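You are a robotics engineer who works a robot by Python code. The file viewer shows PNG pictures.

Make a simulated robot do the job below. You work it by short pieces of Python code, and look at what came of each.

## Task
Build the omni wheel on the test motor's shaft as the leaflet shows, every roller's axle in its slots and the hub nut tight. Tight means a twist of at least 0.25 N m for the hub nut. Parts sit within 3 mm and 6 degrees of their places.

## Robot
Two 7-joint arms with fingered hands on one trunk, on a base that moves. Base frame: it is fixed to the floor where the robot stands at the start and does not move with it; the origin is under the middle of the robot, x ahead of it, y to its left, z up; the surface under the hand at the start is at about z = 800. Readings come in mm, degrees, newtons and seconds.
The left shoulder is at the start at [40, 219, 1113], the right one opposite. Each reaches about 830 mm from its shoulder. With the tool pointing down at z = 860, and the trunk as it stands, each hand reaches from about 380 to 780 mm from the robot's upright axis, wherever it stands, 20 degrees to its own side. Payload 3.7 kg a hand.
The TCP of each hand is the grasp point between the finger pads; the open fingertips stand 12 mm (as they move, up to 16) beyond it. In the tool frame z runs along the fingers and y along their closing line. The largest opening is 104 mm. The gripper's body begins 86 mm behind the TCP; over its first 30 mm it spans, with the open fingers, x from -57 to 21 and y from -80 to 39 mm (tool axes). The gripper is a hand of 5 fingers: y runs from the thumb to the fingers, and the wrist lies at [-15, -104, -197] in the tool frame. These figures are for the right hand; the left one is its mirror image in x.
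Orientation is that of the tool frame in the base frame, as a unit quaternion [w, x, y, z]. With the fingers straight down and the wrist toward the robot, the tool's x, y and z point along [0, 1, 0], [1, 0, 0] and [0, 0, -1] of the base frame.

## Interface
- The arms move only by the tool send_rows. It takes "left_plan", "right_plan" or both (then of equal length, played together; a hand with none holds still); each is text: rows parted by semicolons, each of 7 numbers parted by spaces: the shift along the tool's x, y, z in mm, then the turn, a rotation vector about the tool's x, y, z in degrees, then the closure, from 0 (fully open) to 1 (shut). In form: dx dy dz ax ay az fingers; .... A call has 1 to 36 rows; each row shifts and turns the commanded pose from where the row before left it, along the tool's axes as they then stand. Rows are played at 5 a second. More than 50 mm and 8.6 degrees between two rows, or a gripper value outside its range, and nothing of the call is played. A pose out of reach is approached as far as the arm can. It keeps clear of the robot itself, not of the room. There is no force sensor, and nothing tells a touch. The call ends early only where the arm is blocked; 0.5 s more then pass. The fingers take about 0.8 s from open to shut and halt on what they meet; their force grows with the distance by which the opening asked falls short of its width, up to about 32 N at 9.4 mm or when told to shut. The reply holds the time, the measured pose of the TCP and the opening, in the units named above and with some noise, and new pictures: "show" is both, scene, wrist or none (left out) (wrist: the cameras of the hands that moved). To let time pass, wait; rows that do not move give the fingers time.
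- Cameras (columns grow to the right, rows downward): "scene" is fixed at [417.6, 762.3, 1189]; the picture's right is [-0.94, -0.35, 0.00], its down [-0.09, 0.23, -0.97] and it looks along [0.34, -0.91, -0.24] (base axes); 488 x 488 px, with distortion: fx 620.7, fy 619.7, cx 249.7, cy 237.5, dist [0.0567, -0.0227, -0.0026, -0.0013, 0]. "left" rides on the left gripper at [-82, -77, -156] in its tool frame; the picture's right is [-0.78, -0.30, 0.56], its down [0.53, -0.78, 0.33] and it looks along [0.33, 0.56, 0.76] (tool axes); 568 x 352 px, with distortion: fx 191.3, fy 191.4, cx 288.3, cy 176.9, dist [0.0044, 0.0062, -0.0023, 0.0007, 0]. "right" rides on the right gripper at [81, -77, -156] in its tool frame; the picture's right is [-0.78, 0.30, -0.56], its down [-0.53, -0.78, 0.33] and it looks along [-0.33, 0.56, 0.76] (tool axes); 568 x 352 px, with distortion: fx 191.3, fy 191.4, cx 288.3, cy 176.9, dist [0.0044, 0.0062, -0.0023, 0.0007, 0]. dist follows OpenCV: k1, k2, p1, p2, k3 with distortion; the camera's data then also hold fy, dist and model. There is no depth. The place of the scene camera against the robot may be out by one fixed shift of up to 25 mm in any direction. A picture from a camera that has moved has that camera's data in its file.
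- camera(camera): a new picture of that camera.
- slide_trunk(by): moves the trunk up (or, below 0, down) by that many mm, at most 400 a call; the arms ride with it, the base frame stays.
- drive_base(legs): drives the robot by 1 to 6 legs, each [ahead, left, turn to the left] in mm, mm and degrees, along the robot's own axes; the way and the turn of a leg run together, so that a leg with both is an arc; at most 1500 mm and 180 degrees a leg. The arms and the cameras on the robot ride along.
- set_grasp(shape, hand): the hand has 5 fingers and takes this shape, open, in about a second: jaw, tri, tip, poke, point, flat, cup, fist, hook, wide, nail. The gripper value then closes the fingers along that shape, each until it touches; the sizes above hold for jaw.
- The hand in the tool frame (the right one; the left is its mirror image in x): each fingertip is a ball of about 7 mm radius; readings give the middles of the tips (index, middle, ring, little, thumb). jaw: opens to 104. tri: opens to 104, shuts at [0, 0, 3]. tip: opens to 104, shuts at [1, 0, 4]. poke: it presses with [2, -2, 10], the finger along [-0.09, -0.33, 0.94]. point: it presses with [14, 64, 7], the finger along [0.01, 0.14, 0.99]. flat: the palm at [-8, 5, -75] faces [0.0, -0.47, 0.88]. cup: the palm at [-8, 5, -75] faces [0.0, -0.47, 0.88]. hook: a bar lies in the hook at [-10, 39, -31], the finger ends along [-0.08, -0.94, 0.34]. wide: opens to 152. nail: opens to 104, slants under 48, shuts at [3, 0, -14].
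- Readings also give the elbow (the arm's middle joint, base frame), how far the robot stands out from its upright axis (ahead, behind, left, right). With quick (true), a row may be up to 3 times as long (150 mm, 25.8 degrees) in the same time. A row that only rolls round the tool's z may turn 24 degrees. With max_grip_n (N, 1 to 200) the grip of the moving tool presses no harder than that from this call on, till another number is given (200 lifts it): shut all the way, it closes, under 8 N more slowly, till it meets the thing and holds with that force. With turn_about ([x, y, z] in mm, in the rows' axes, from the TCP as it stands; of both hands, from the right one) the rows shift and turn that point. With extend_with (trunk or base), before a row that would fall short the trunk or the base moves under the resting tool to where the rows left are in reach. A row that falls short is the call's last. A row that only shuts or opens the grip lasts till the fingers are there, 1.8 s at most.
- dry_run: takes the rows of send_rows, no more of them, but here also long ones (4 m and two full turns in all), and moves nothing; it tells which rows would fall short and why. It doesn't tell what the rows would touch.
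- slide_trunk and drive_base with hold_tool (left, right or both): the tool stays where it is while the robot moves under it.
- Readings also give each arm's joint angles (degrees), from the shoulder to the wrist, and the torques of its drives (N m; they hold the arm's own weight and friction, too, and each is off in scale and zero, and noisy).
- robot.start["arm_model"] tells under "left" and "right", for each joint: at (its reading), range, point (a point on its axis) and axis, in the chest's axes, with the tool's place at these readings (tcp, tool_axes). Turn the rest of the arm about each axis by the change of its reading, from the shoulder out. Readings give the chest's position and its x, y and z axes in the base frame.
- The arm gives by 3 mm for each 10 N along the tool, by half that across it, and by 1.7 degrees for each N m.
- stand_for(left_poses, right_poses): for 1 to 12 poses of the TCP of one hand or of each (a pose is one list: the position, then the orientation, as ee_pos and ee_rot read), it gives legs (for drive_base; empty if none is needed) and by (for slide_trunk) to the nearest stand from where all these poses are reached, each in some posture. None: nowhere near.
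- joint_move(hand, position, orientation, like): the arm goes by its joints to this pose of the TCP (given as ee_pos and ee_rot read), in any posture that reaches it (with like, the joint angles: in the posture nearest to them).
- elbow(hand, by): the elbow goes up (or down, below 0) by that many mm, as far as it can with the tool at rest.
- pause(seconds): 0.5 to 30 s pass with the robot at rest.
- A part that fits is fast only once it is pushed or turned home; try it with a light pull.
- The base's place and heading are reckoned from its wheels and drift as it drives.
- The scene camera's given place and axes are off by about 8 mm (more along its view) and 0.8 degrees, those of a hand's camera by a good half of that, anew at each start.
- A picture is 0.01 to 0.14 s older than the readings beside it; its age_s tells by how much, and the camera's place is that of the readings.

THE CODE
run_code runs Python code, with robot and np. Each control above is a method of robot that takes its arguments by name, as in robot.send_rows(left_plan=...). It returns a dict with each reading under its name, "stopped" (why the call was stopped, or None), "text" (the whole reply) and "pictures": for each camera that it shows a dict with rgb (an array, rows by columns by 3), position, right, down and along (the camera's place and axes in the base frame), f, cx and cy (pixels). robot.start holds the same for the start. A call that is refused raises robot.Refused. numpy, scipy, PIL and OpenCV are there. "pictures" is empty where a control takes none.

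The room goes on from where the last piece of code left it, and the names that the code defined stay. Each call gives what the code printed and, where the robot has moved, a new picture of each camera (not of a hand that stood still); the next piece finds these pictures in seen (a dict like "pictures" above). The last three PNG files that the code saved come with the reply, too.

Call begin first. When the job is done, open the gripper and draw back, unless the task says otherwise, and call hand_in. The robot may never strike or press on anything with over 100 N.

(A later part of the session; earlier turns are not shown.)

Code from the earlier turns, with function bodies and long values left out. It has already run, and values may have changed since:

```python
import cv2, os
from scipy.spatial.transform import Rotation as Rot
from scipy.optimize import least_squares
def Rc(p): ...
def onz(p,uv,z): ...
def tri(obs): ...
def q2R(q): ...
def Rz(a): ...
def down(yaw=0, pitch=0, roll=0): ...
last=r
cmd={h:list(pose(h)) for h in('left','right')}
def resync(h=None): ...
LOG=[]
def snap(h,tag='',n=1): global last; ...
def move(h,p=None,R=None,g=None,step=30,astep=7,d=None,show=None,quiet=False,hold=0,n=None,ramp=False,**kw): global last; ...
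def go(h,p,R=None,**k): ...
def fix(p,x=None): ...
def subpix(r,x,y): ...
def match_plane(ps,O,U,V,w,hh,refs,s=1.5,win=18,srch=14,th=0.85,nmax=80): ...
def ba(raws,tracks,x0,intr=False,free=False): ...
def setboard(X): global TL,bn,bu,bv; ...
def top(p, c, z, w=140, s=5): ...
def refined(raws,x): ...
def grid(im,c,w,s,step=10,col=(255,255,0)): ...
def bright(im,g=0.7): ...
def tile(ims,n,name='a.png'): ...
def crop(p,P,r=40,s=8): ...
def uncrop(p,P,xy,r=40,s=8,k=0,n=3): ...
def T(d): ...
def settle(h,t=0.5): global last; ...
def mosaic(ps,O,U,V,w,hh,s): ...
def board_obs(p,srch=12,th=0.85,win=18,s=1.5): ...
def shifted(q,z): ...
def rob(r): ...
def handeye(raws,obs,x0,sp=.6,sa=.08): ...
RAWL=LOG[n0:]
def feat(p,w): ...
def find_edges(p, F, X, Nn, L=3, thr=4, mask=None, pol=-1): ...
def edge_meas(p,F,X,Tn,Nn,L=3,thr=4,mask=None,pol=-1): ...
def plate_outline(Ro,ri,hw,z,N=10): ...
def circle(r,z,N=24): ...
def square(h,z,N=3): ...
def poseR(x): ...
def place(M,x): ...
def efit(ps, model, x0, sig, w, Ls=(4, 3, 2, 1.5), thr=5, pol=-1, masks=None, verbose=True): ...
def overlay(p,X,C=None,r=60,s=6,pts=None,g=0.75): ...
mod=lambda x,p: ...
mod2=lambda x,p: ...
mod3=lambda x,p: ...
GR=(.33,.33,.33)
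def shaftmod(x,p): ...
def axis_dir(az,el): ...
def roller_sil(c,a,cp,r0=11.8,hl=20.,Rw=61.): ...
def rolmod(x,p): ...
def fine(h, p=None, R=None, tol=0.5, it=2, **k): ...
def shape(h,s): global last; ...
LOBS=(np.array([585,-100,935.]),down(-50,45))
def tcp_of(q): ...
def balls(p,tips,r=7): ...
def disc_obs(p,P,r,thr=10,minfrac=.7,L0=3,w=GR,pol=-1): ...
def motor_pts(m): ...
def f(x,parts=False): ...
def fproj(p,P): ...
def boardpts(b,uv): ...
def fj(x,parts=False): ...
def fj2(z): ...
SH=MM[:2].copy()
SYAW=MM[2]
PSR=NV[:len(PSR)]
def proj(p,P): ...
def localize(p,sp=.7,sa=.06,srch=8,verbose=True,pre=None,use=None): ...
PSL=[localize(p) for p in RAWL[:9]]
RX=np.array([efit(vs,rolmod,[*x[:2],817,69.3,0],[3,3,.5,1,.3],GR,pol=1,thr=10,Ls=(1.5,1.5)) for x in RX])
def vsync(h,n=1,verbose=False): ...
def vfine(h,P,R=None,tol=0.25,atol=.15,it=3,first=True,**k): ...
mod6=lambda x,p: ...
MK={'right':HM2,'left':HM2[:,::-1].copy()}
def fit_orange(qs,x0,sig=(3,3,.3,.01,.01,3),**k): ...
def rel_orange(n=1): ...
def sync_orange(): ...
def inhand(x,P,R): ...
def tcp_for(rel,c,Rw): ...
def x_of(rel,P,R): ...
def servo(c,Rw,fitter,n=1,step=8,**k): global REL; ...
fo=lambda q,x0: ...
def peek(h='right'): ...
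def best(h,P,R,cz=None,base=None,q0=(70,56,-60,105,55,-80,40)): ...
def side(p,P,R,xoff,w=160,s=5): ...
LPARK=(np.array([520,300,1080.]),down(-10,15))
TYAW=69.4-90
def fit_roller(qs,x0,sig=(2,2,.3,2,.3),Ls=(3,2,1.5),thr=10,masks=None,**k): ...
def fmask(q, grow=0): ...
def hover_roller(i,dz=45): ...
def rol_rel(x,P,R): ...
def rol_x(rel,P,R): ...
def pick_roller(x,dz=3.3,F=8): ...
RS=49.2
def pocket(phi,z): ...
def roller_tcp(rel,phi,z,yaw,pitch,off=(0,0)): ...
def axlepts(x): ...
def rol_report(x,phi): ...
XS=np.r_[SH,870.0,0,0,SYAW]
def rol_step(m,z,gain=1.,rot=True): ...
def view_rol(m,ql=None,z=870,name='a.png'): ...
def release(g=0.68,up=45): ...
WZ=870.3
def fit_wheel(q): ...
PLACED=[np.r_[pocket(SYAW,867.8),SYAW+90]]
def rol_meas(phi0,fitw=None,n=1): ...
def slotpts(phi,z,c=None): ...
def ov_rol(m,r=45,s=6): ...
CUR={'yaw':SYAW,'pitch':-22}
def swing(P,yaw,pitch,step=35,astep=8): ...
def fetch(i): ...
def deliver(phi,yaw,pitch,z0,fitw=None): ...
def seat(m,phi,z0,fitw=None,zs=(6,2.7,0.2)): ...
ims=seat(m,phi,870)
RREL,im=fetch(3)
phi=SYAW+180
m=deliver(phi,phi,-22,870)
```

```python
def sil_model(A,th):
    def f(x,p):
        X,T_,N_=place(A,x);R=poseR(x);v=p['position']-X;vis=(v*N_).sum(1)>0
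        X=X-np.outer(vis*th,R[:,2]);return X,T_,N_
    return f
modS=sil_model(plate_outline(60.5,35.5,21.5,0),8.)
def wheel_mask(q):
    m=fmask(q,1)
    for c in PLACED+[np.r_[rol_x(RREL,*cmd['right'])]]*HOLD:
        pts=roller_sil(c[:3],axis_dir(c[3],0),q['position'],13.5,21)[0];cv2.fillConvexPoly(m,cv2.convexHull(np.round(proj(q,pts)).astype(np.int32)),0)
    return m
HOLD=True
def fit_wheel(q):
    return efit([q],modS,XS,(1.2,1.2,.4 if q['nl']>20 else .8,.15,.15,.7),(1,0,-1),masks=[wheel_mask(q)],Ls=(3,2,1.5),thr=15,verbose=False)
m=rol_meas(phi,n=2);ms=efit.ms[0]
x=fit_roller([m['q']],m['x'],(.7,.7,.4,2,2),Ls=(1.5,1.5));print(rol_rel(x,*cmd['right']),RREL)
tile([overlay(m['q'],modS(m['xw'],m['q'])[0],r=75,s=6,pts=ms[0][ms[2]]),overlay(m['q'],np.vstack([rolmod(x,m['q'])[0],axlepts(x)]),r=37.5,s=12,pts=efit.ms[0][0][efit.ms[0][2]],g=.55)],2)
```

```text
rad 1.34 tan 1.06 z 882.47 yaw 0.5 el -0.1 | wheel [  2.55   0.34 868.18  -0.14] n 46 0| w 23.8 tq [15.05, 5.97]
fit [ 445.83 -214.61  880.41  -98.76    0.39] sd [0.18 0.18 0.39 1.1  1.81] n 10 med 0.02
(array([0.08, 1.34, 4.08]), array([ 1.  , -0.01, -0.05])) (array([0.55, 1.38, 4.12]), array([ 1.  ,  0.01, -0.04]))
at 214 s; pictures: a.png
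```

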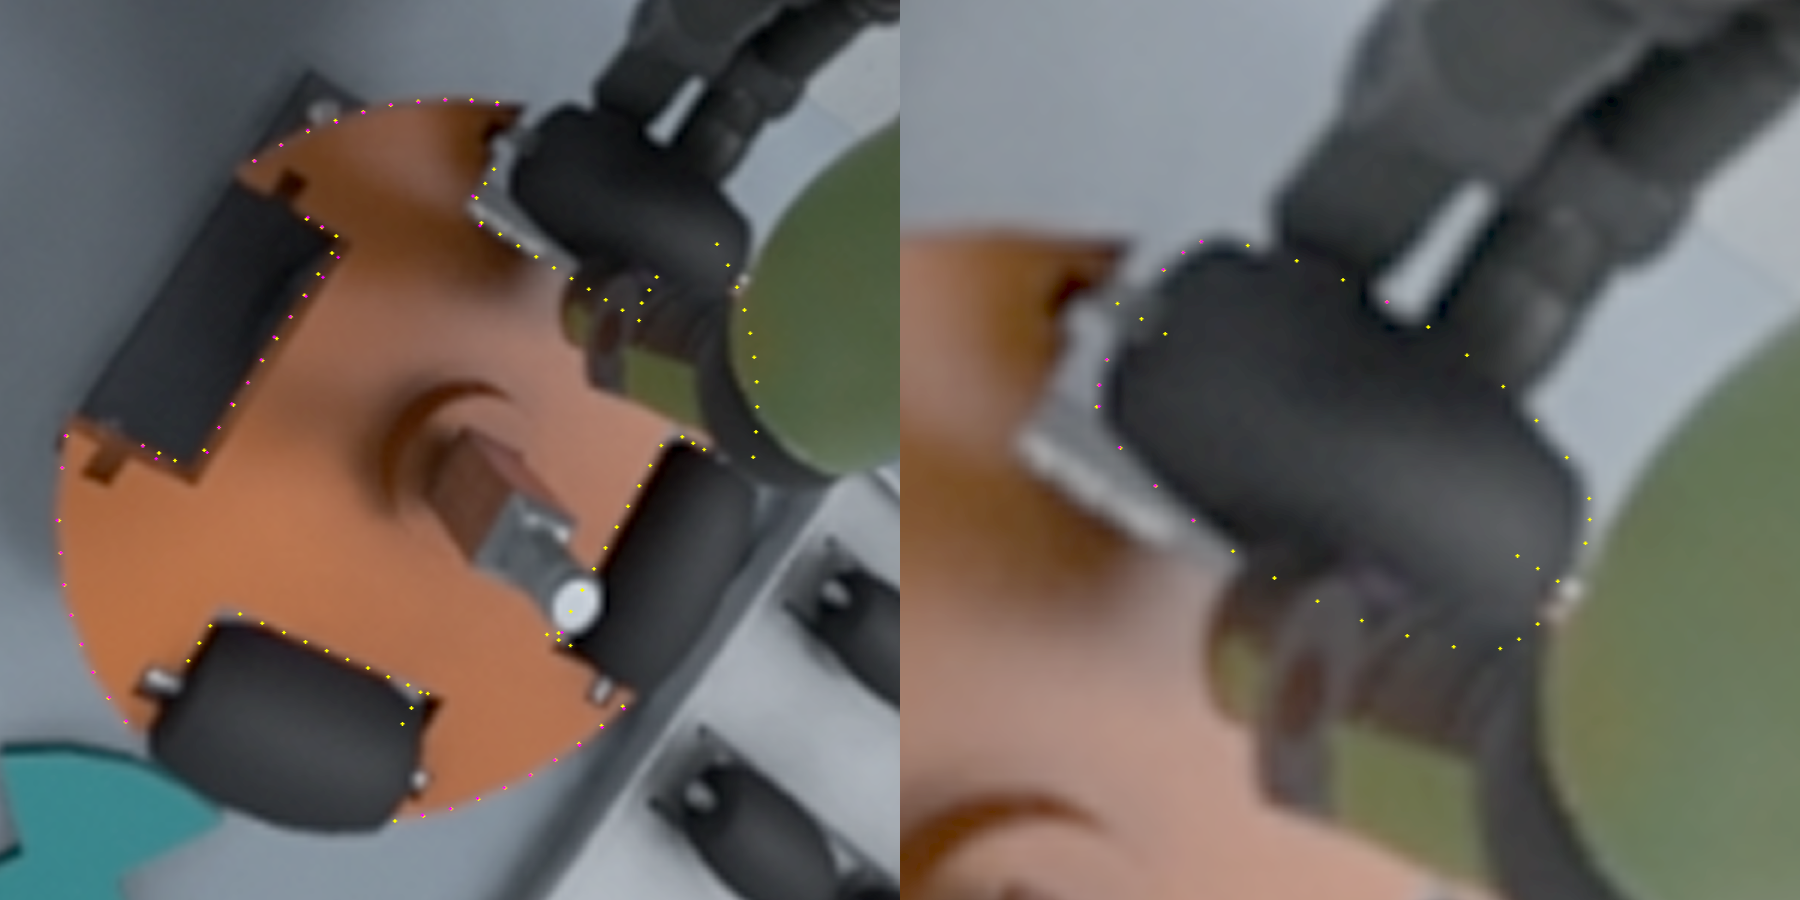

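```python
RREL=(np.array([.3,1.36,4.1]),np.array([1,0,-.045])/np.linalg.norm([1,0,-.045]))
def vsync(h,n=1,verbose=False):
    q=localize(snap(h,n=n),verbose=verbose);P,R=tcp_of(q)
    if q['nl']<6:   # no landmarks: average the height with the pose reading
        dz=(last[h+'_ee_pos'][2]-.4-P[2])/2;q['position']=q['position']+[0,0,dz];P=P+[0,0,dz]
    if verbose: print('  tcp',P,'d',P-cmd[h][0],np.degrees(Rot.from_matrix(R@cmd[h][1].T).as_rotvec()))
    cmd[h]=[P,R];return q
def fit_wheel(q):
    mk=[wheel_mask(q)]
    a=efit([q],lambda x,p:(lambda X,T_,N_:(X+N_*x[6],T_,N_))(*modS(x,p)),np.r_[XS[:2],870.2,XS[3:],0],(1.5,1.5,.08,.05,.05,.7,.5),(1,0,-1),masks=mk,Ls=(3,2,1.5),thr=15,verbose=False)[:6]
    b=efit([q],mod6,a,(1,1,.08,.05,.05,.7),(1,0,0),masks=mk,Ls=(1.5,1.5),verbose=False)
    return (a+b)/2
m=rol_meas(phi,n=2)
ims=seat(m,phi,870);tile(ims,2);PLACED.append(np.r_[pocket(phi,867.8),phi+90])
```

```text
rad 0.89 tan -0.35 z 880.38 yaw 0.6 el 0.3 | wheel [  1.95  -0.44 870.15   0.19] n 39 0| w 23.8 tq [15.05, 5.97]
  rad -0.14 tan 0.06 z 877.33 yaw 0.9 el 0.3 | wheel [  0.37   0.21 870.18  -0.22] n 40 0| w 23.8 tq [14.14, 5.97]
  rad -0.29 tan 0.87 z 871.74 yaw 1.6 el 0.2 | wheel [  1.08   0.26 870.16  -0.83] n 41 0| w 24.0 tq [14.32, 5.8]
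  rad -0.10 tan 0.34 z 871.00 yaw 1.1 el 0.3 | wheel [  0.72  -0.87 870.17  -0.31] n 39 0| w 24.0 tq [14.58, 6.01]
at 221 s; pictures: scene, right, a.png
```

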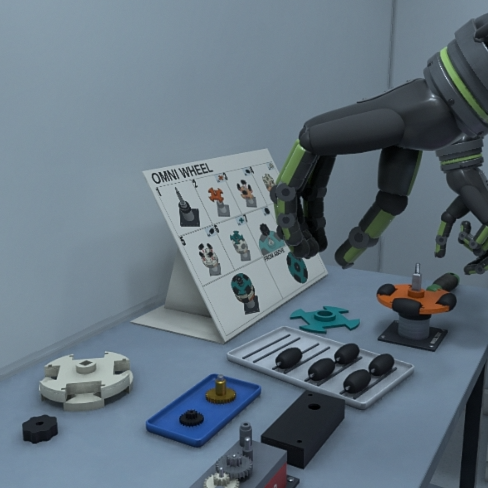

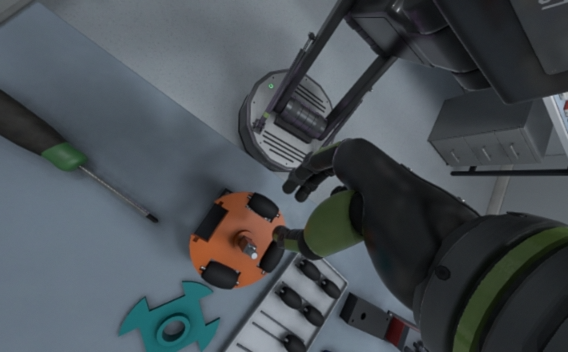

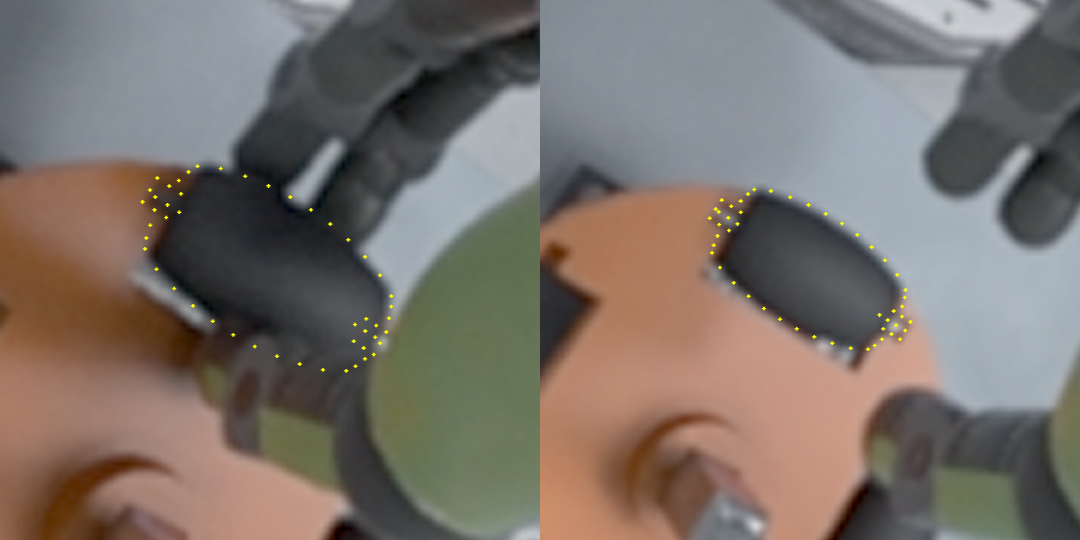

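```python
def pick_roller(x,dz=3.3,F=8):
    R=down(x[3]-90 if abs(x[3]-69.7)<2 else TYAW);T=x[:3]+[0,0,dz]
    move('right',T+[0,0,22],R,step=12,hold=1,quiet=True);vsync('right');e=cmd['right'][0]-T
    move('right',T+[e[0]*.3,e[1]*.3,10],R,step=12,hold=1,quiet=True);vsync('right');e=cmd['right'][0]-T
    move('right',T+[e[0]*.3,e[1]*.3,0],R,step=6,hold=2,quiet=True);q=vsync('right');e=cmd['right'][0]-T;print('at',e)
    if np.abs(e).max()>.7:
        move('right',T+e*.3,R,hold=2,quiet=True);q=vsync('right');print('at',cmd['right'][0]-T)
    P0_,R0_=cmd['right'];rel=rol_rel(x,P0_,R0_)
    move('right',g=0.72,hold=1,quiet=True)
    move('right',g=0.95,hold=3,max_grip_n=F,quiet=True)
    move('right',d=[0,0,30],step=8,hold=1,quiet=True)
    q=vsync('right',2);x2=fit_roller([q],rol_x(rel,*cmd['right']),(1.5,2,.4,3,1));rel2=rol_rel(x2,*cmd['right'])
    print('rel0',rel,'rel',rel2,'w',last['right_width'],[last['right_fingertips'][k] for k in(0,1,4)])
    return rel2,x2,q
RX[[2,4,5,6,7],:2]+=[-1.3,.8]
RREL,im=fetch(2)
phi=SYAW-90;m=deliver(phi,phi,-22,870)
tile([im,ov_rol(m)],2)
```

```text
loc right 82 [0, 3] [ 1.5   0.18  0.07  0.01  0.04 -0.08] (np.float64(0.04), np.float64(0.89))
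  tcp [649.99 -41.57 860.3 ] d [-0.63 -0.02 -1.37] [-0.05  0.23  0.01]
fit [650.3  -41.47 816.69  69.51   0.02] sd [0.13 0.18 0.29 0.52 0.3 ] n 20 med 0.07
at [-0.09  0.45  0.43]
fit [652.23 -42.78 846.61  70.64   0.26] sd [0.19 0.25 0.39 0.91 0.96] n 11 med 0.12
rel0 (array([-0.37,  0.26,  3.73]), array([ 1., -0., -0.])) rel (array([-0.5 ,  1.86,  3.7 ]), array([ 1.  , -0.02, -0.01])) w 26.5 [[9.1, 19.1, 3.4], [-8.9, 19.9, 3.3], [-0.5, -17.3, 2.1]]
right pos [ 483.2 -270.2  895.6] err [-2.13  1.19 -0.51] [-0.22 -0.19  0.17] w 22.3 q [99.6, 49.0, -103.0, 97.2, 87.9, -96.6, 147.7] t 245.0  
  rad -0.29 tan -1.07 z 891.35 yaw 0.7 el 0.2 | wheel [  0.24   0.32 870.21  -0.6 ] n 36 0| w 22.3 tq [15.34, 6.1]
  rad -0.46 tan 0.28 z 882.07 yaw 0.4 el 0.3 | wheel [  0.38   1.36 870.21  -0.34] n 32 0| w 22.6 tq [15.28, 5.87]
at 246 s; pictures: scene, right, a.png
```

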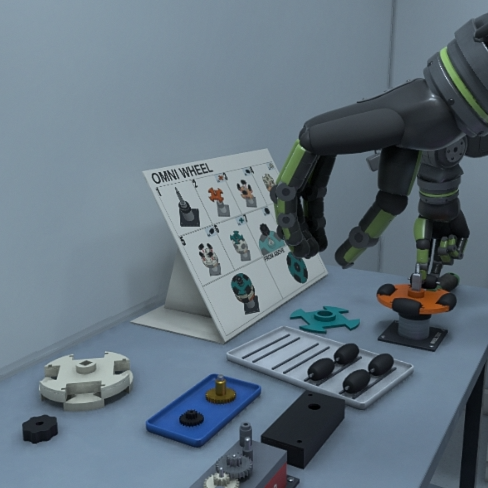

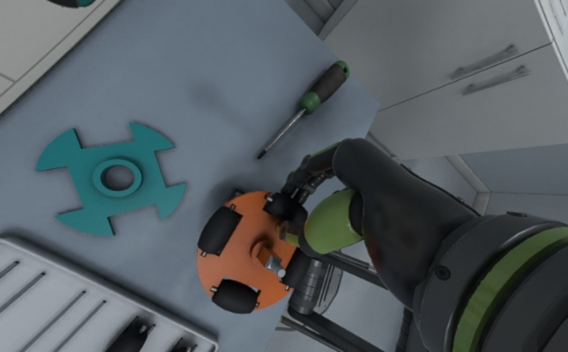

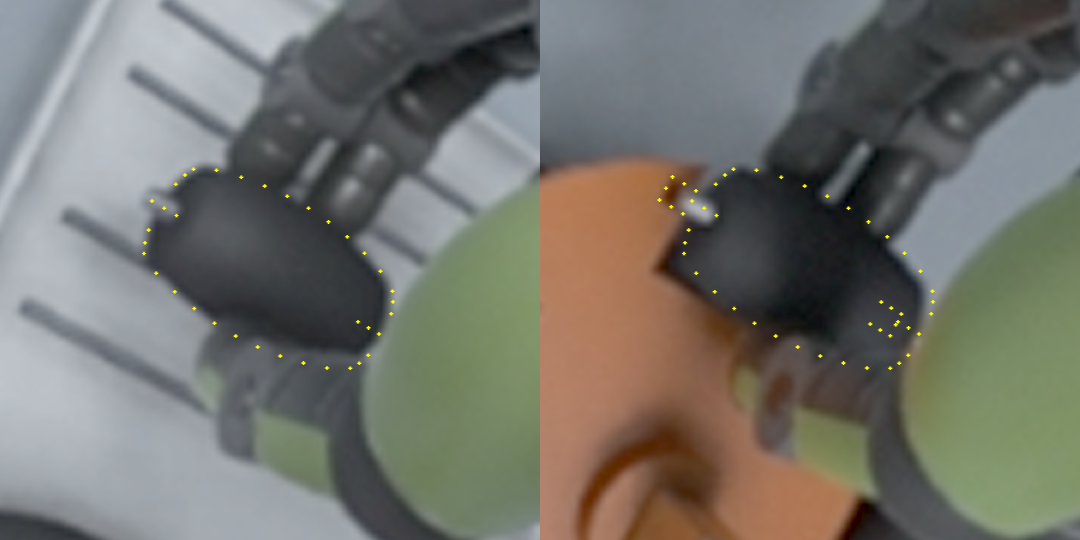

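```python
print(last['right_fingertips'])
RREL=(RREL[0]+[.8,-.7,.3],RREL[1])
m=rol_meas(phi,n=2);im0=ov_rol(m)
ims=seat(m,phi,870);tile([im0]+ims,3);PLACED.append(np.r_[pocket(phi,867.8),phi+90])
```

```text
[[9.4, 18.5, 4.0], [-7.1, 18.8, 3.7], [-24.6, -5.0, -64.7], [-37.2, -4.6, -69.7], [0.8, -17.2, 2.3]]
  rad -1.18 tan 1.34 z 882.04 yaw 0.6 el 0.3 | wheel [  0.3    1.41 870.21  -0.54] n 32 0| w 22.6 tq [15.28, 5.87]
  rad 0.29 tan -0.26 z 876.63 yaw 0.1 el 0.4 | wheel [ -0.09  -0.04 870.21   0.09] n 33 0| w 22.6 tq [14.6, 5.94]
  rad 0.47 tan -0.60 z 871.99 yaw -0.1 el 0.3 | wheel [  0.58   0.9  870.2    0.29] n 32 0| w 22.6 tq [15.28, 6.08]
  rad 0.73 tan 0.36 z 872.68 yaw 0.6 el 0.2 | wheel [  0.11   0.92 870.2   -0.45] n 33 0| w 22.6 tq [14.74, 5.68]
Traceback (most recent call last):
  File "code55", line 5, in <module>
    ims=seat(m,phi,870);tile([im0]+ims,3);PLACED.append(np.r_[pocket(phi,867.8),phi+90])
  File "code50", line 9, in seat
    tile([im],1);raise RuntimeError('not seated')
                 ^^^^^^^^^^^^^^^^^^^^^^^^^^^^^^^^
RuntimeError: not seated
at 248 s; pictures: scene, right, a.png
```

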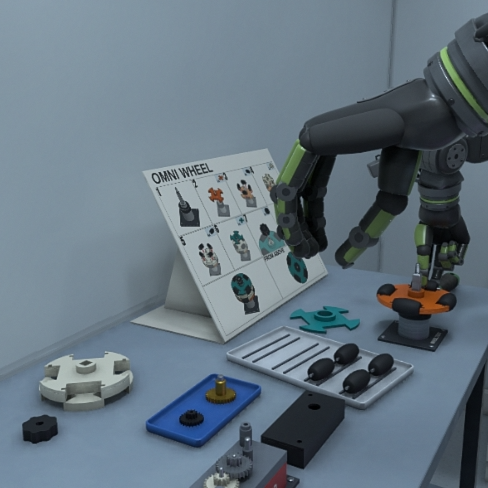

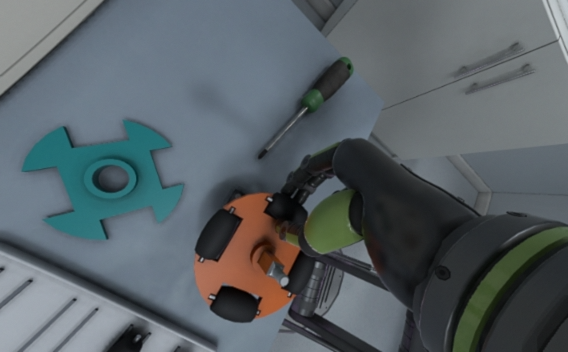

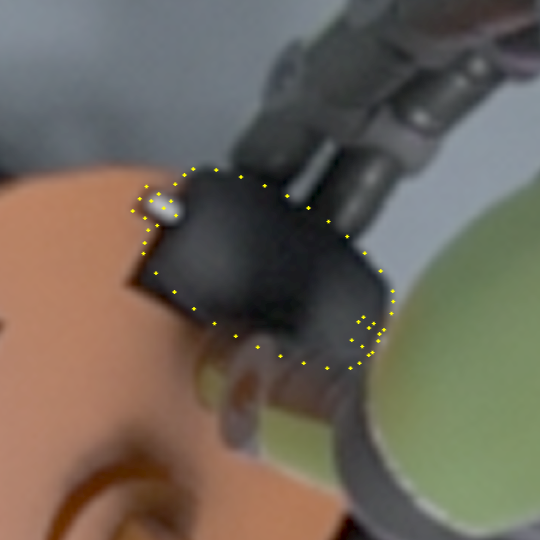

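```python
rol_step(m,870.2,.9,rot=False);m=rol_meas(phi,n=2);im0=ov_rol(m)
tile([im0],1)
```

```text
rad -0.77 tan 0.01 z 869.92 yaw 0.1 el 0.3 | wheel [ -0.67   0.77 870.2    0.03] n 35 0| w 21.1 tq [14.55, 5.71]
at 249 s; pictures: scene, a.png
```

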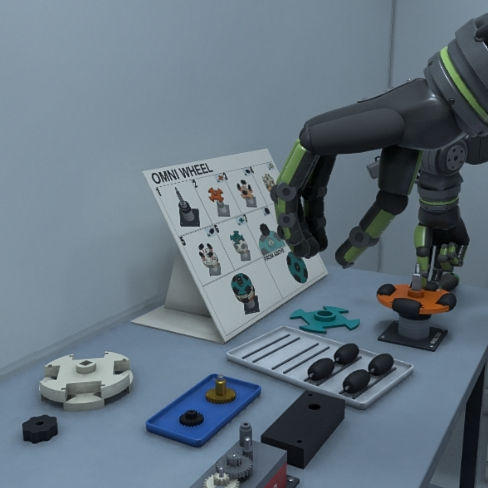

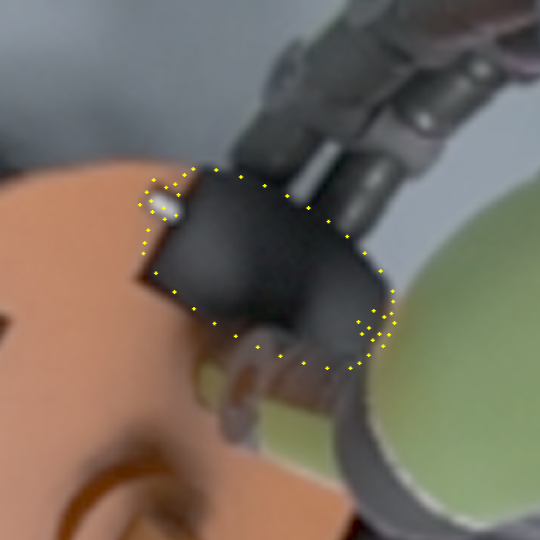

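```python
release();PLACED.append(np.r_[pocket(phi,867.8),phi+90]);HOLD=False
q1=vsync('right',3)
move('right',[*cmd['right'][0][:2],975],quiet=True)
swing([560,-300,975],-10,0)
go('right',[560,-300,930],down(-10,0),hold=2,quiet=True);q2=vsync('right',3,True)
go('left',[560,40,1030],down(-35,30),quiet=True);go('left',LOBS[0]+[-10,10,10],down(-55,40),hold=3,quiet=True);ql=localize(snap('left',n=3))
def wheelpts(z,phis):
    return np.vstack([slotpts(p_,z) for p_ in phis])
for k in range(4):
    ph=SYAW+90*k;x=fit_roller([q2,ql],[*pocket(ph,867.8),ph+90,0],(1,1,1.5,2,2),Ls=(2,1.5),verbose=False,masks=[MK['right'],MK['left']]);rol_report(x,ph)
tile([bright(crop(p,[*SH,872],r_,390/r_))[:770,:770] for p,r_ in((q1,65),(q2,100),(ql,110))],2)
```

```text
loc right 74 [5] [-0.14 -0.52  0.24  0.04  0.   -0.08] (np.float64(0.03), np.float64(0.01))
  tcp [ 558.57 -299.37  927.49] d [-1.43  0.63 -2.51] [ 0.12  0.24 -0.12]
loc left 58 [0, 1, 2] [ 0.74 -0.09 -0.48 -0.03 -0.17  0.08] (np.float64(0.05), np.float64(0.51))
   radial -0.92 tang 0.35 z 867.81 yaw 0.00 el 1.28
   radial 0.61 tang -0.42 z 867.81 yaw -0.50 el 1.56
   radial -0.38 tang 0.36 z 866.58 yaw -1.20 el 1.91
   radial -0.64 tang -0.32 z 867.70 yaw -0.48 el -0.26
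at 264 s; pictures: scene, right, left, a.png
```

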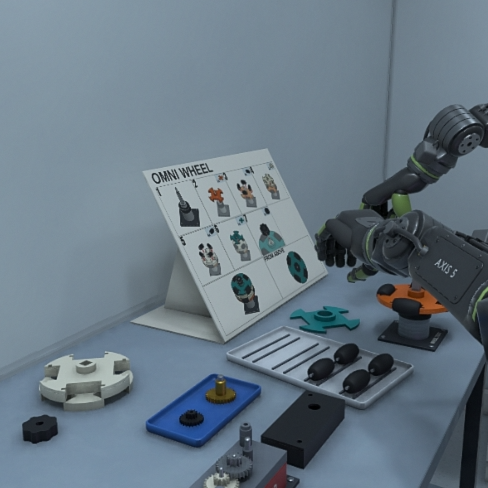

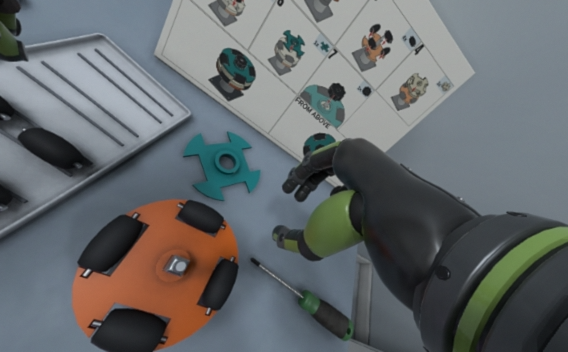

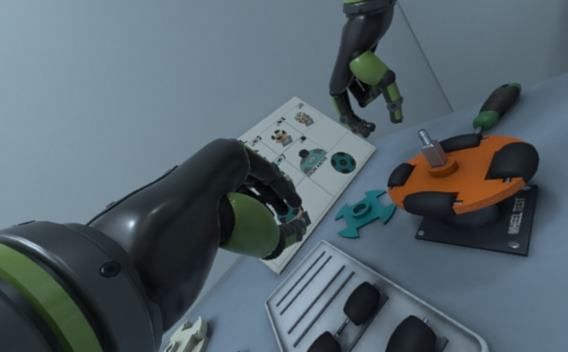

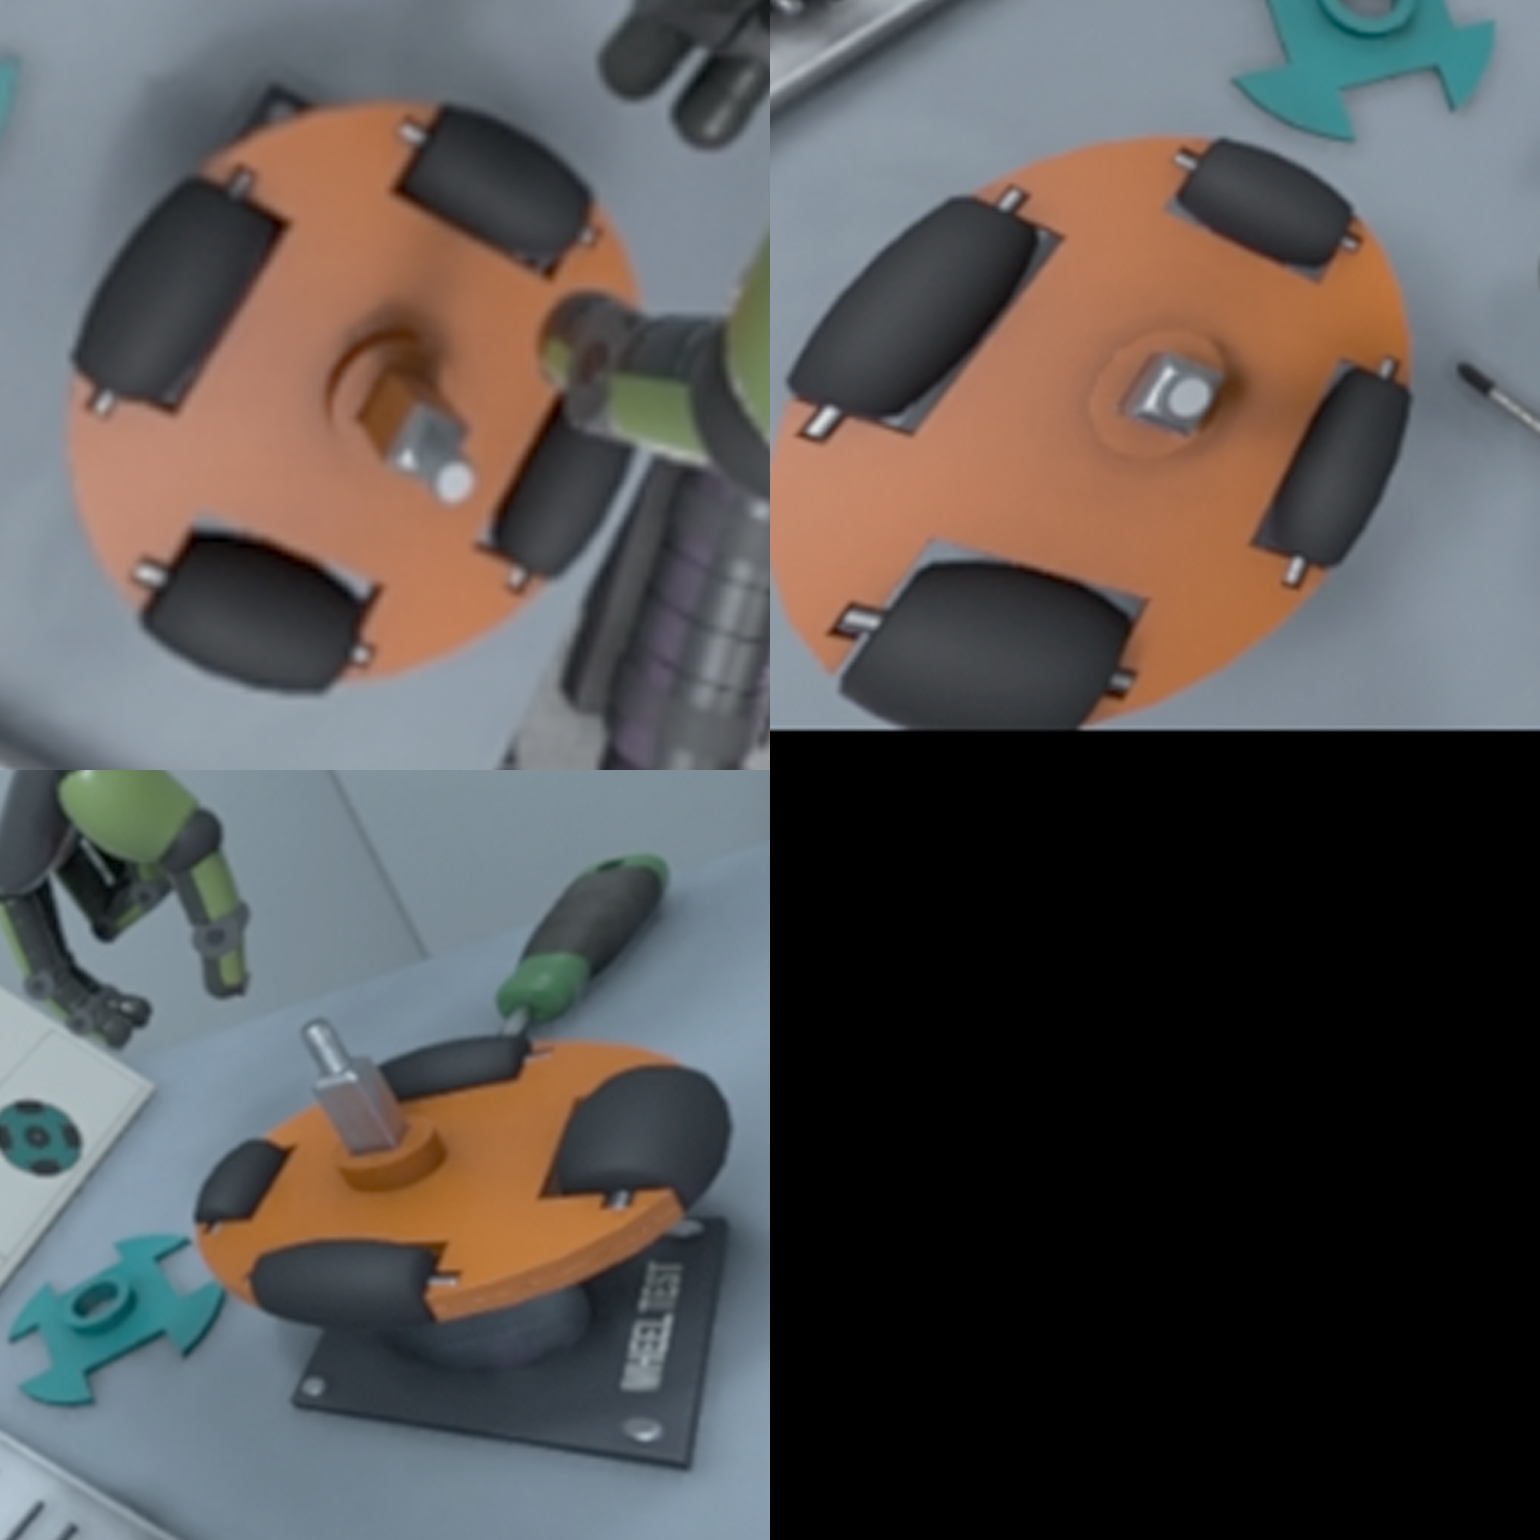

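```python
go('left',[560,40,1030],down(-35,30),quiet=True);go('left',[520,200,1060],down(-10,5),quiet=True)
RL=[p for p in LOG if p['h']=='right']
def yawof(p): R=p['tcp'][1];return np.degrees(np.arctan2(R[1,1],R[0,1]))
a=[fix(p) for p in RL if abs(yawof(p)-80)<3][-1];b=[fix(p) for p in RL if abs(yawof(p)-170)<3][-1]
X,e=tri([(a,(24.5,122)),(b,(270.5,85.5))]);print(X,e)
z=X[2];c=(200,0)
tile([grid(top(p,c,z,900,.85),c,900,.85,100) for p in(a,b)],2)
print('table edge',[onz(a,uv,800) for uv in[(300,2),(42,350)]])
W=[localize(p,verbose=False) for p in RAWL[9:11]]+[PSL[2],PSR[9],PSR[15],PSR[10]]
modW=lambda x,p:place(plate_outline(60.5,35.5,21.5,0),x)
XW=efit(W,modW,[890,107,826,0,0,31.4],[4,4,4,.01,.01,3],GR,thr=10,Ls=(5,4,3,2,1.5))
xh=efit(W[:2],mod2,[XW[0],XW[1],XW[2]+10,0,0,XW[5]-45,6.3],[1,1,4,.01,.01,3,1],GR,pol=1,Ls=(3,2,1.5))
tile([overlay(p,np.vstack([modW(XW,p)[0],mod2(xh,p)[0]]),r=45,s=6) for p in W],3,'b.png')
```

```text
[ -83.76 -184.    237.21] [array([-0.9, -0.2]), array([-0.1,  0.3])]
table edge [array([455.08, 197.31, 800.  ]), array([ 343.93, -397.51,  800.  ])]
fit [889.49 106.   827.57   0.    -0.    30.05] sd [0.08 0.05 0.07 0.01 0.01 0.08] n 549 med 0.13
fit [889.01 105.97 839.8   -0.     0.   -15.04   5.93] sd [0.55 0.15 0.54 0.01 0.01 1.95 0.12] n 24 med 0.11
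at 267 s; pictures: scene, left, a.png, b.png
```

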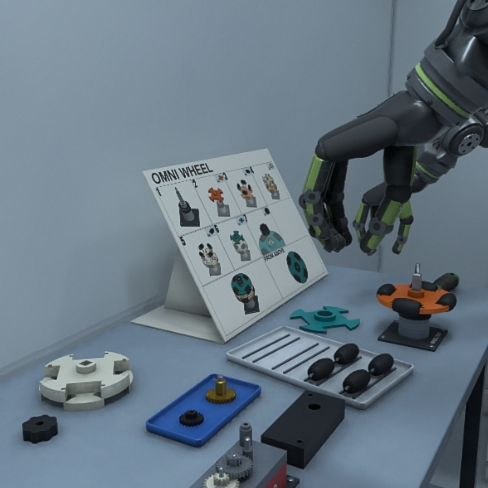

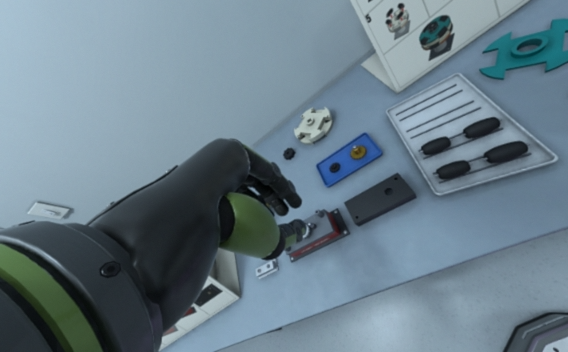

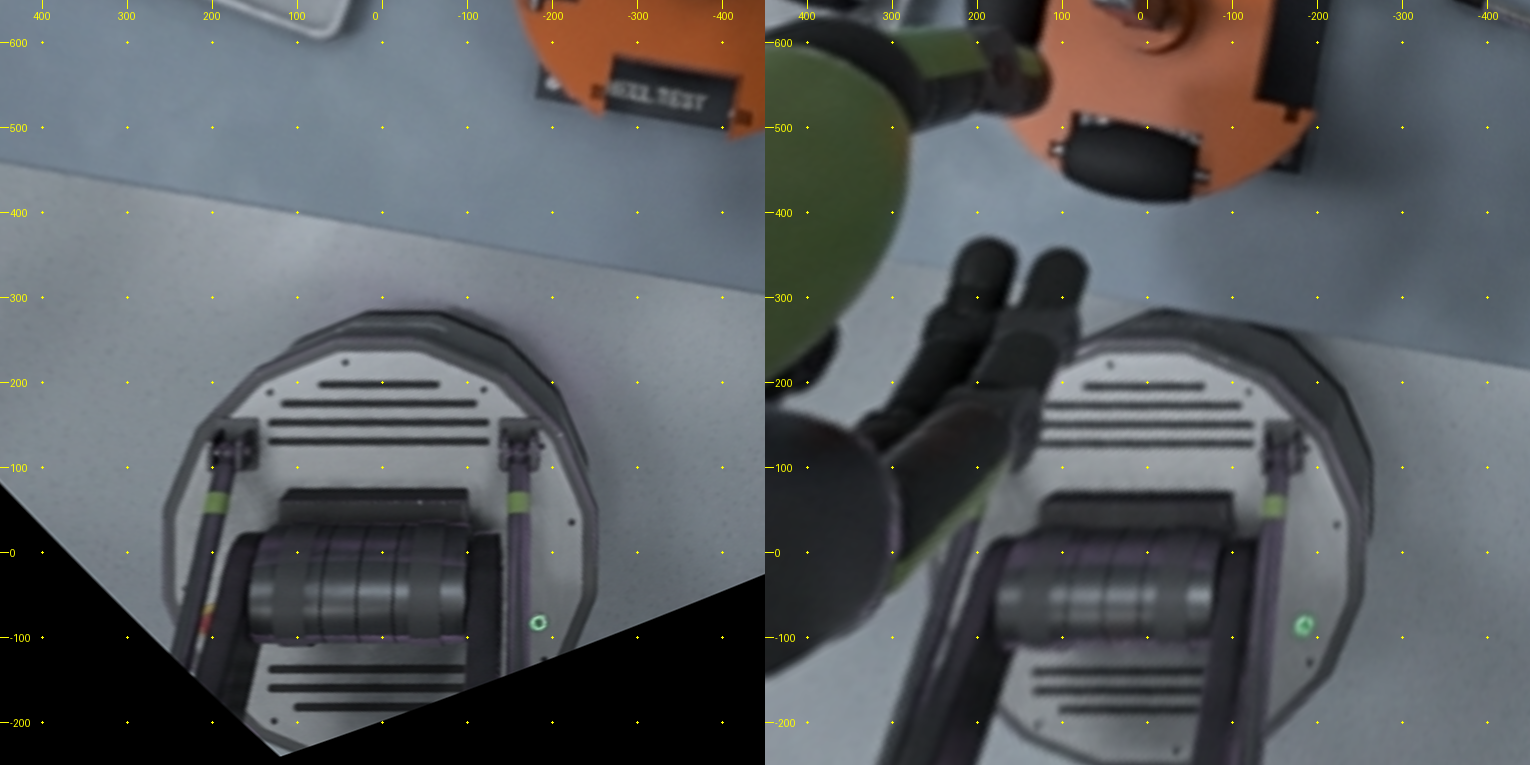

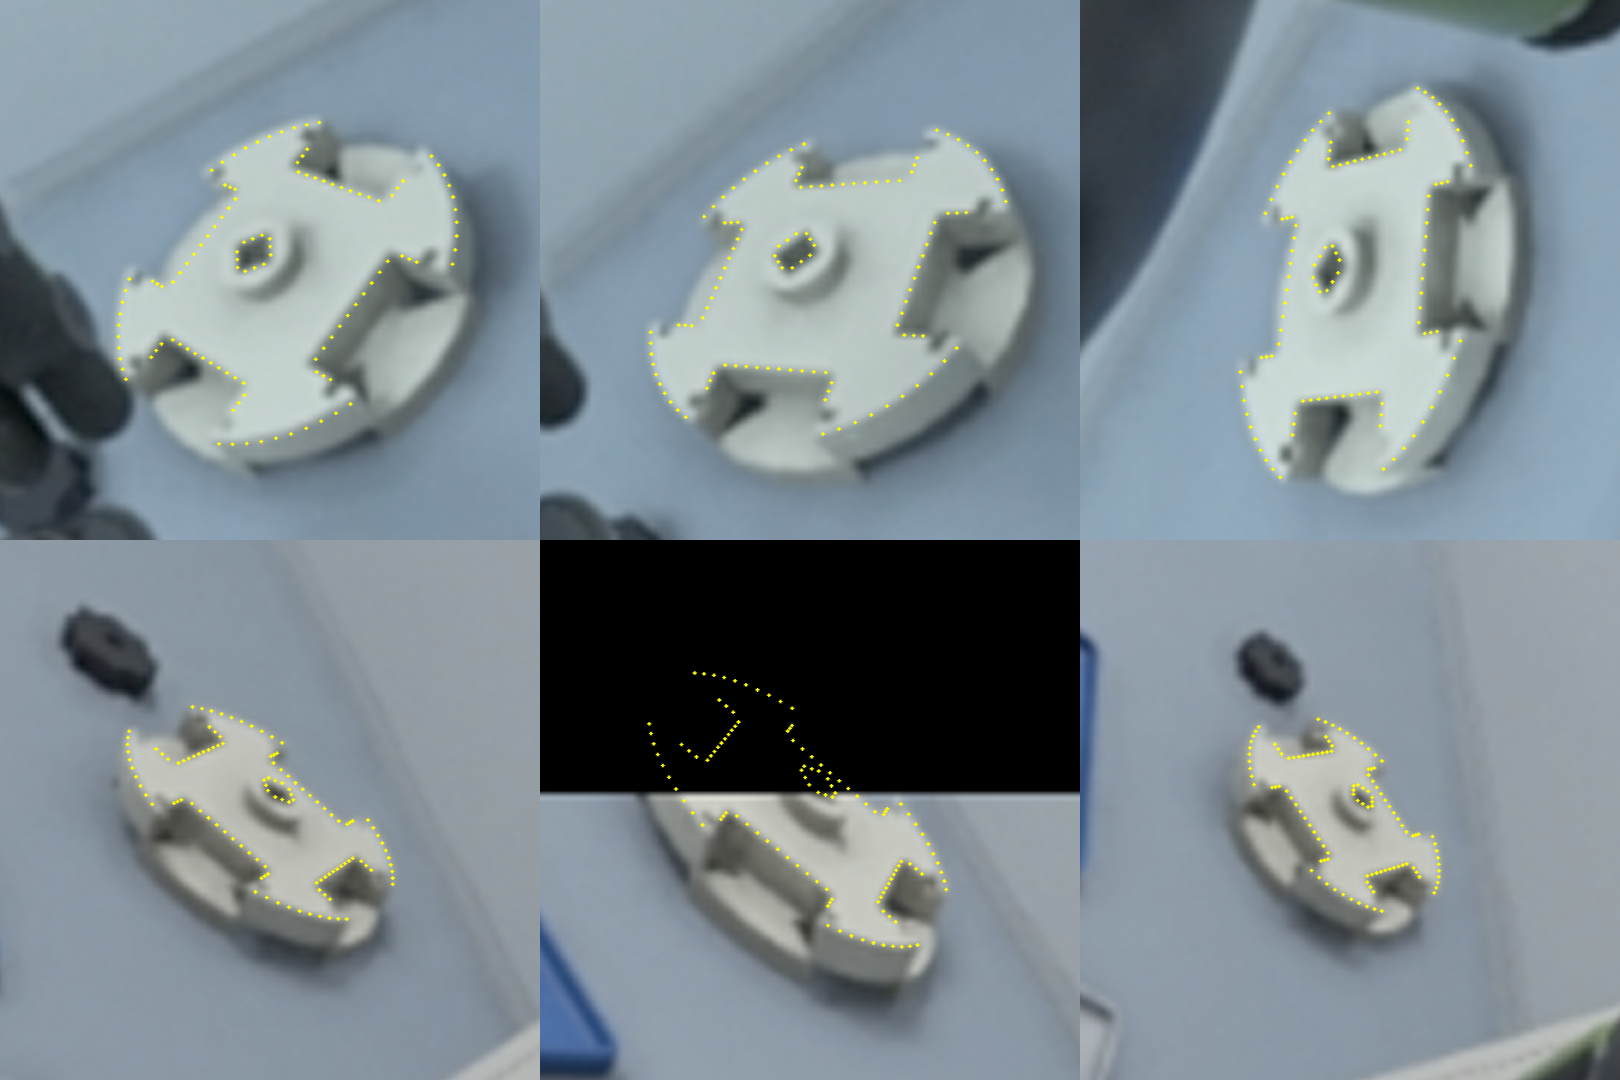

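```python
GT=np.zeros(3)  # x,y,yaw correction of the odometry frame, turning about GC
GC=np.array([600.,-200,0])
def gt(P,R):
    M=Rz(GT[2]);return M@(np.array(P)-GC)+GC+[GT[0],GT[1],0],M@R
def pose(h,r=None):
    r=r or last
    return gt(np.array(r[h+'_ee_pos'],float),q2R(r[h+'_ee_rot']))
_snap=snap
def snap(h,tag='',n=1):
    p=_snap(h,tag,n)
    if h!='scene':
        P,R=gt(p['position'],Rc(p));p['position']=P;p['right'],p['down'],p['along']=R.T
    return p
def regauge(h,srch=40):
    global GT
    for sr in(srch,8):
        q0=fix(snap(h,n=2));o=board_obs(q0,sr,th=.8)
        X=np.array([a for a,b in o]);U=np.array([b for a,b in o])
        def app(g):
            q=dict(q0);M=Rz(g[2]);q['position']=M@(q0['position']-GC)+GC+[g[0],g[1],g[3]];q['right'],q['down'],q['along']=(M@Rc(q0)).T;return q
        s=least_squares(lambda g:np.r_[rob((proj(app(g),X)-U).ravel()/.2),g[3]/.7],np.zeros(4)+1e-3,loss='cauchy');g=s.x
        GT=np.r_[Rz(g[2])[:2,:2]@GT[:2]+g[:2],GT[2]+g[2]];print('gauge',len(o),g,GT,np.median(np.abs(proj(app(g),X)-U)))
    resync()
def drive(legs):
    global last
    last=robot.drive_base(legs=legs);print(last['stopped'],last['robot x, y, heading'],last['stands out']);resync()
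for b in[(150,130,20),(160,150,22),(140,120,25)]:
    for P,yaw in(([889.5,106,824],30),([889.5,106,960],30),([875,225,812],30)):
        c=np.array(b[:2]);r_=best('right',P,down(yaw),base=b);print(b,P,None if r_ is None else (round(r_[0]),r_[1].round(),r_[2].round()))
```

```text
(150, 130, 20) [889.5, 106, 824] (51, array([ 77.,  35., -82.,  53.,  74., -47.,  12.]), array([ 567., -125., 1056.]))
(150, 130, 20) [889.5, 106, 960] (54, array([ 95.,  36., -92.,  56.,  86., -57.,  12.]), array([ 570., -132., 1139.]))
(150, 130, 20) [875, 225, 812] (39, array([ 81.,  17., -94.,  41.,  77., -44.,  21.]), array([ 573.,  -27., 1065.]))
(160, 150, 22) [889.5, 106, 824] (60, array([ 76.,  43., -83.,  62.,  73., -47.,  15.]), array([ 575., -135., 1059.]))
(160, 150, 22) [889.5, 106, 960] (53, array([ 97.,  45., -94.,  65.,  85., -57.,  15.]), array([ 577., -141., 1141.]))
(160, 150, 22) [875, 225, 812] (50, array([ 76.,  27., -84.,  54.,  65., -49.,  26.]), array([ 588.,  -48., 1048.]))
(140, 120, 25) [889.5, 106, 824] (54, array([ 77.,  41., -83.,  56.,  74., -47.,  14.]), array([ 572., -132., 1059.]))
(140, 120, 25) [889.5, 106, 960] (54, array([ 96.,  43., -93.,  59.,  85., -57.,  14.]), array([ 574., -138., 1140.]))
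(140, 120, 25) [875, 225, 812] (43, array([ 68.,  20., -56.,  45.,  48., -56.,  15.]), array([ 565.,  -26., 1010.]))
at 267 s; pictures: none, as the robot has not moved
```

```python
go('right',[560,-300,1040],down(-10,0),quiet=True)
go('left',[450,230,1080],down(0,0),quiet=True)
go('right',[520,-200,1050],down(10,0),quiet=True)
drive([[150,130,0],[0,0,20]])
print(last['text'])
```

```text
None [150.5, 129.9, 19.8] [582.0, 373.0, 553.0, 526.0]
time_s: 273.8
left_ee_pos: [495.1, 499.1, 1079.9]
left_ee_rot: [0.003, 0.576, 0.817, -0.002]
left_width: 10.9
left_shape: jaw
left_fingertips: [[-6.1, 12.4, 3.8], [10.6, 12.4, 4.1], [27.9, 13.2, -0.8], [43.4, 14.9, -12.8], [-0.4, -12.9, 3.8]]
left_joint angles: [100.7, 58.9, -68.5, 119.1, 77.7, -94.7, 57.1]
left_joint torques: [10.43, -4.62, 5.93, -0.26, -0.93, 0.25, 0.08]
left_elbow: [191.9, 657.2, 1154.6]
right_ee_pos: [708.1, 116.3, 1051.0]
right_ee_rot: [-0.001, 0.501, 0.866, -0.001]
right_width: 33.7
right_shape: tri
right_fingertips: [[8.7, 23.1, 3.2], [-9.9, 23.2, 4.3], [-25.3, -6.8, -55.3], [-35.8, -7.7, -62.3], [0.2, -24.1, 3.3]]
right_joint angles: [114.6, 52.1, -96.4, 105.7, 82.0, -72.0, 46.2]
right_joint torques: [13.62, -1.96, 6.56, -1.09, -0.4, 0.65, 0.23]
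right_elbow: [525.5, -224.0, 1201.3]
trunk travel left (down, up): [-351.0, 120.0]
robot x, y, heading: [150.5, 129.9, 19.8]
stands out: [582.0, 373.0, 553.0, 526.0]
chest position: [154.1, 130.6, 1113.3]
chest axes: [[0.9405, 0.3399, -0.0017], [-0.3399, 0.9405, 0.0002], [0.0017, 0.0004, 1.0]]
at 274 s; pictures: scene, right, left
```

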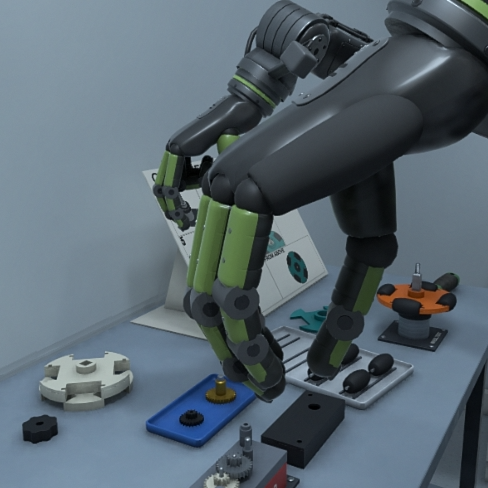

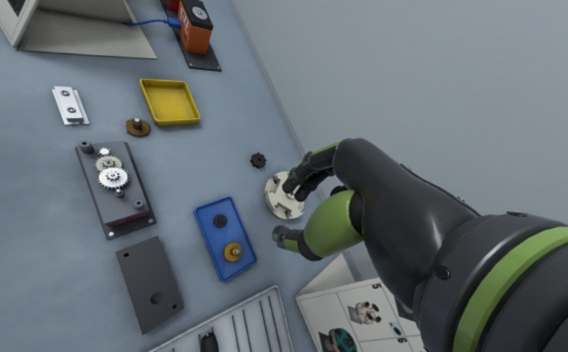

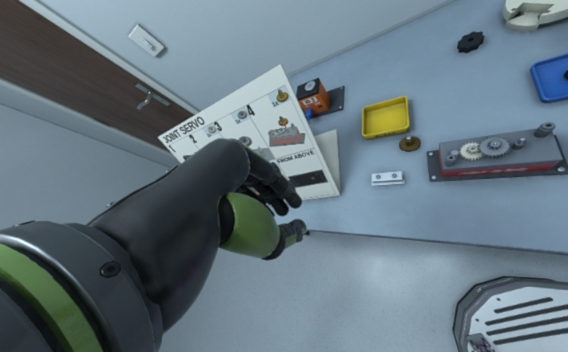

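```python
q=fix(snap('right'))
print('table back edge',[onz(q,uv,800) for uv in[(303,157),(262,77),(235,22)]])
shape('right','tri');move('right',g=0.12,quiet=True,max_grip_n=200)
go('right',[800,110,950],down(30),hold=2,quiet=True);qa=fix(snap('right',n=2))
go('right',[860,110,900],down(30),hold=2,quiet=True);qb=fix(snap('right',n=2));print(last['right_fingertips'],last['right_width'])
def fit_white(qs,x0,sig=(4,4,.3,.01,.01,3),Ls=(5,3,2,1.5),**k):
    return efit(qs,modW,x0,sig,GR,thr=10,Ls=Ls,masks=[fmask(p,1) if p['h']=='right' else MK[p['h']] for p in qs],**k)
xa=fit_white([qa],XW);xb=fit_white([qb],xa)
tile([overlay(qa,modW(xa,qa)[0],r=65,s=6),overlay(qb,modW(xb,qb)[0],r=65,s=6)],2)
```

```text
table back edge [array([1034.06,  164.97,  800.  ]), array([1066.49,  449.17,  800.  ]), array([1093.74,  650.73,  800.  ])]
tri 97.9 [[7.2, 54.8, 3.7], [-9.1, 58.6, 3.7], [-25.3, -6.8, -55.3], [-35.8, -7.7, -62.3], [-0.5, -59.3, 1.5]]
[[9.2, 53.3, 4.2], [-8.2, 53.3, 2.8], [-24.9, -7.1, -55.1], [-35.3, -7.8, -62.1], [0.3, -54.4, 3.1]] 93.7
fit [888.97 103.89 827.34   0.    -0.    29.66] sd [0.16 0.07 0.22 0.01 0.01 0.13] n 90 med 0.08
fit [890.34 103.35 827.65   0.    -0.01  29.76] sd [0.11 0.06 0.18 0.01 0.01 0.1 ] n 84 med 0.08
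at 279 s; pictures: scene, right, a.png
```

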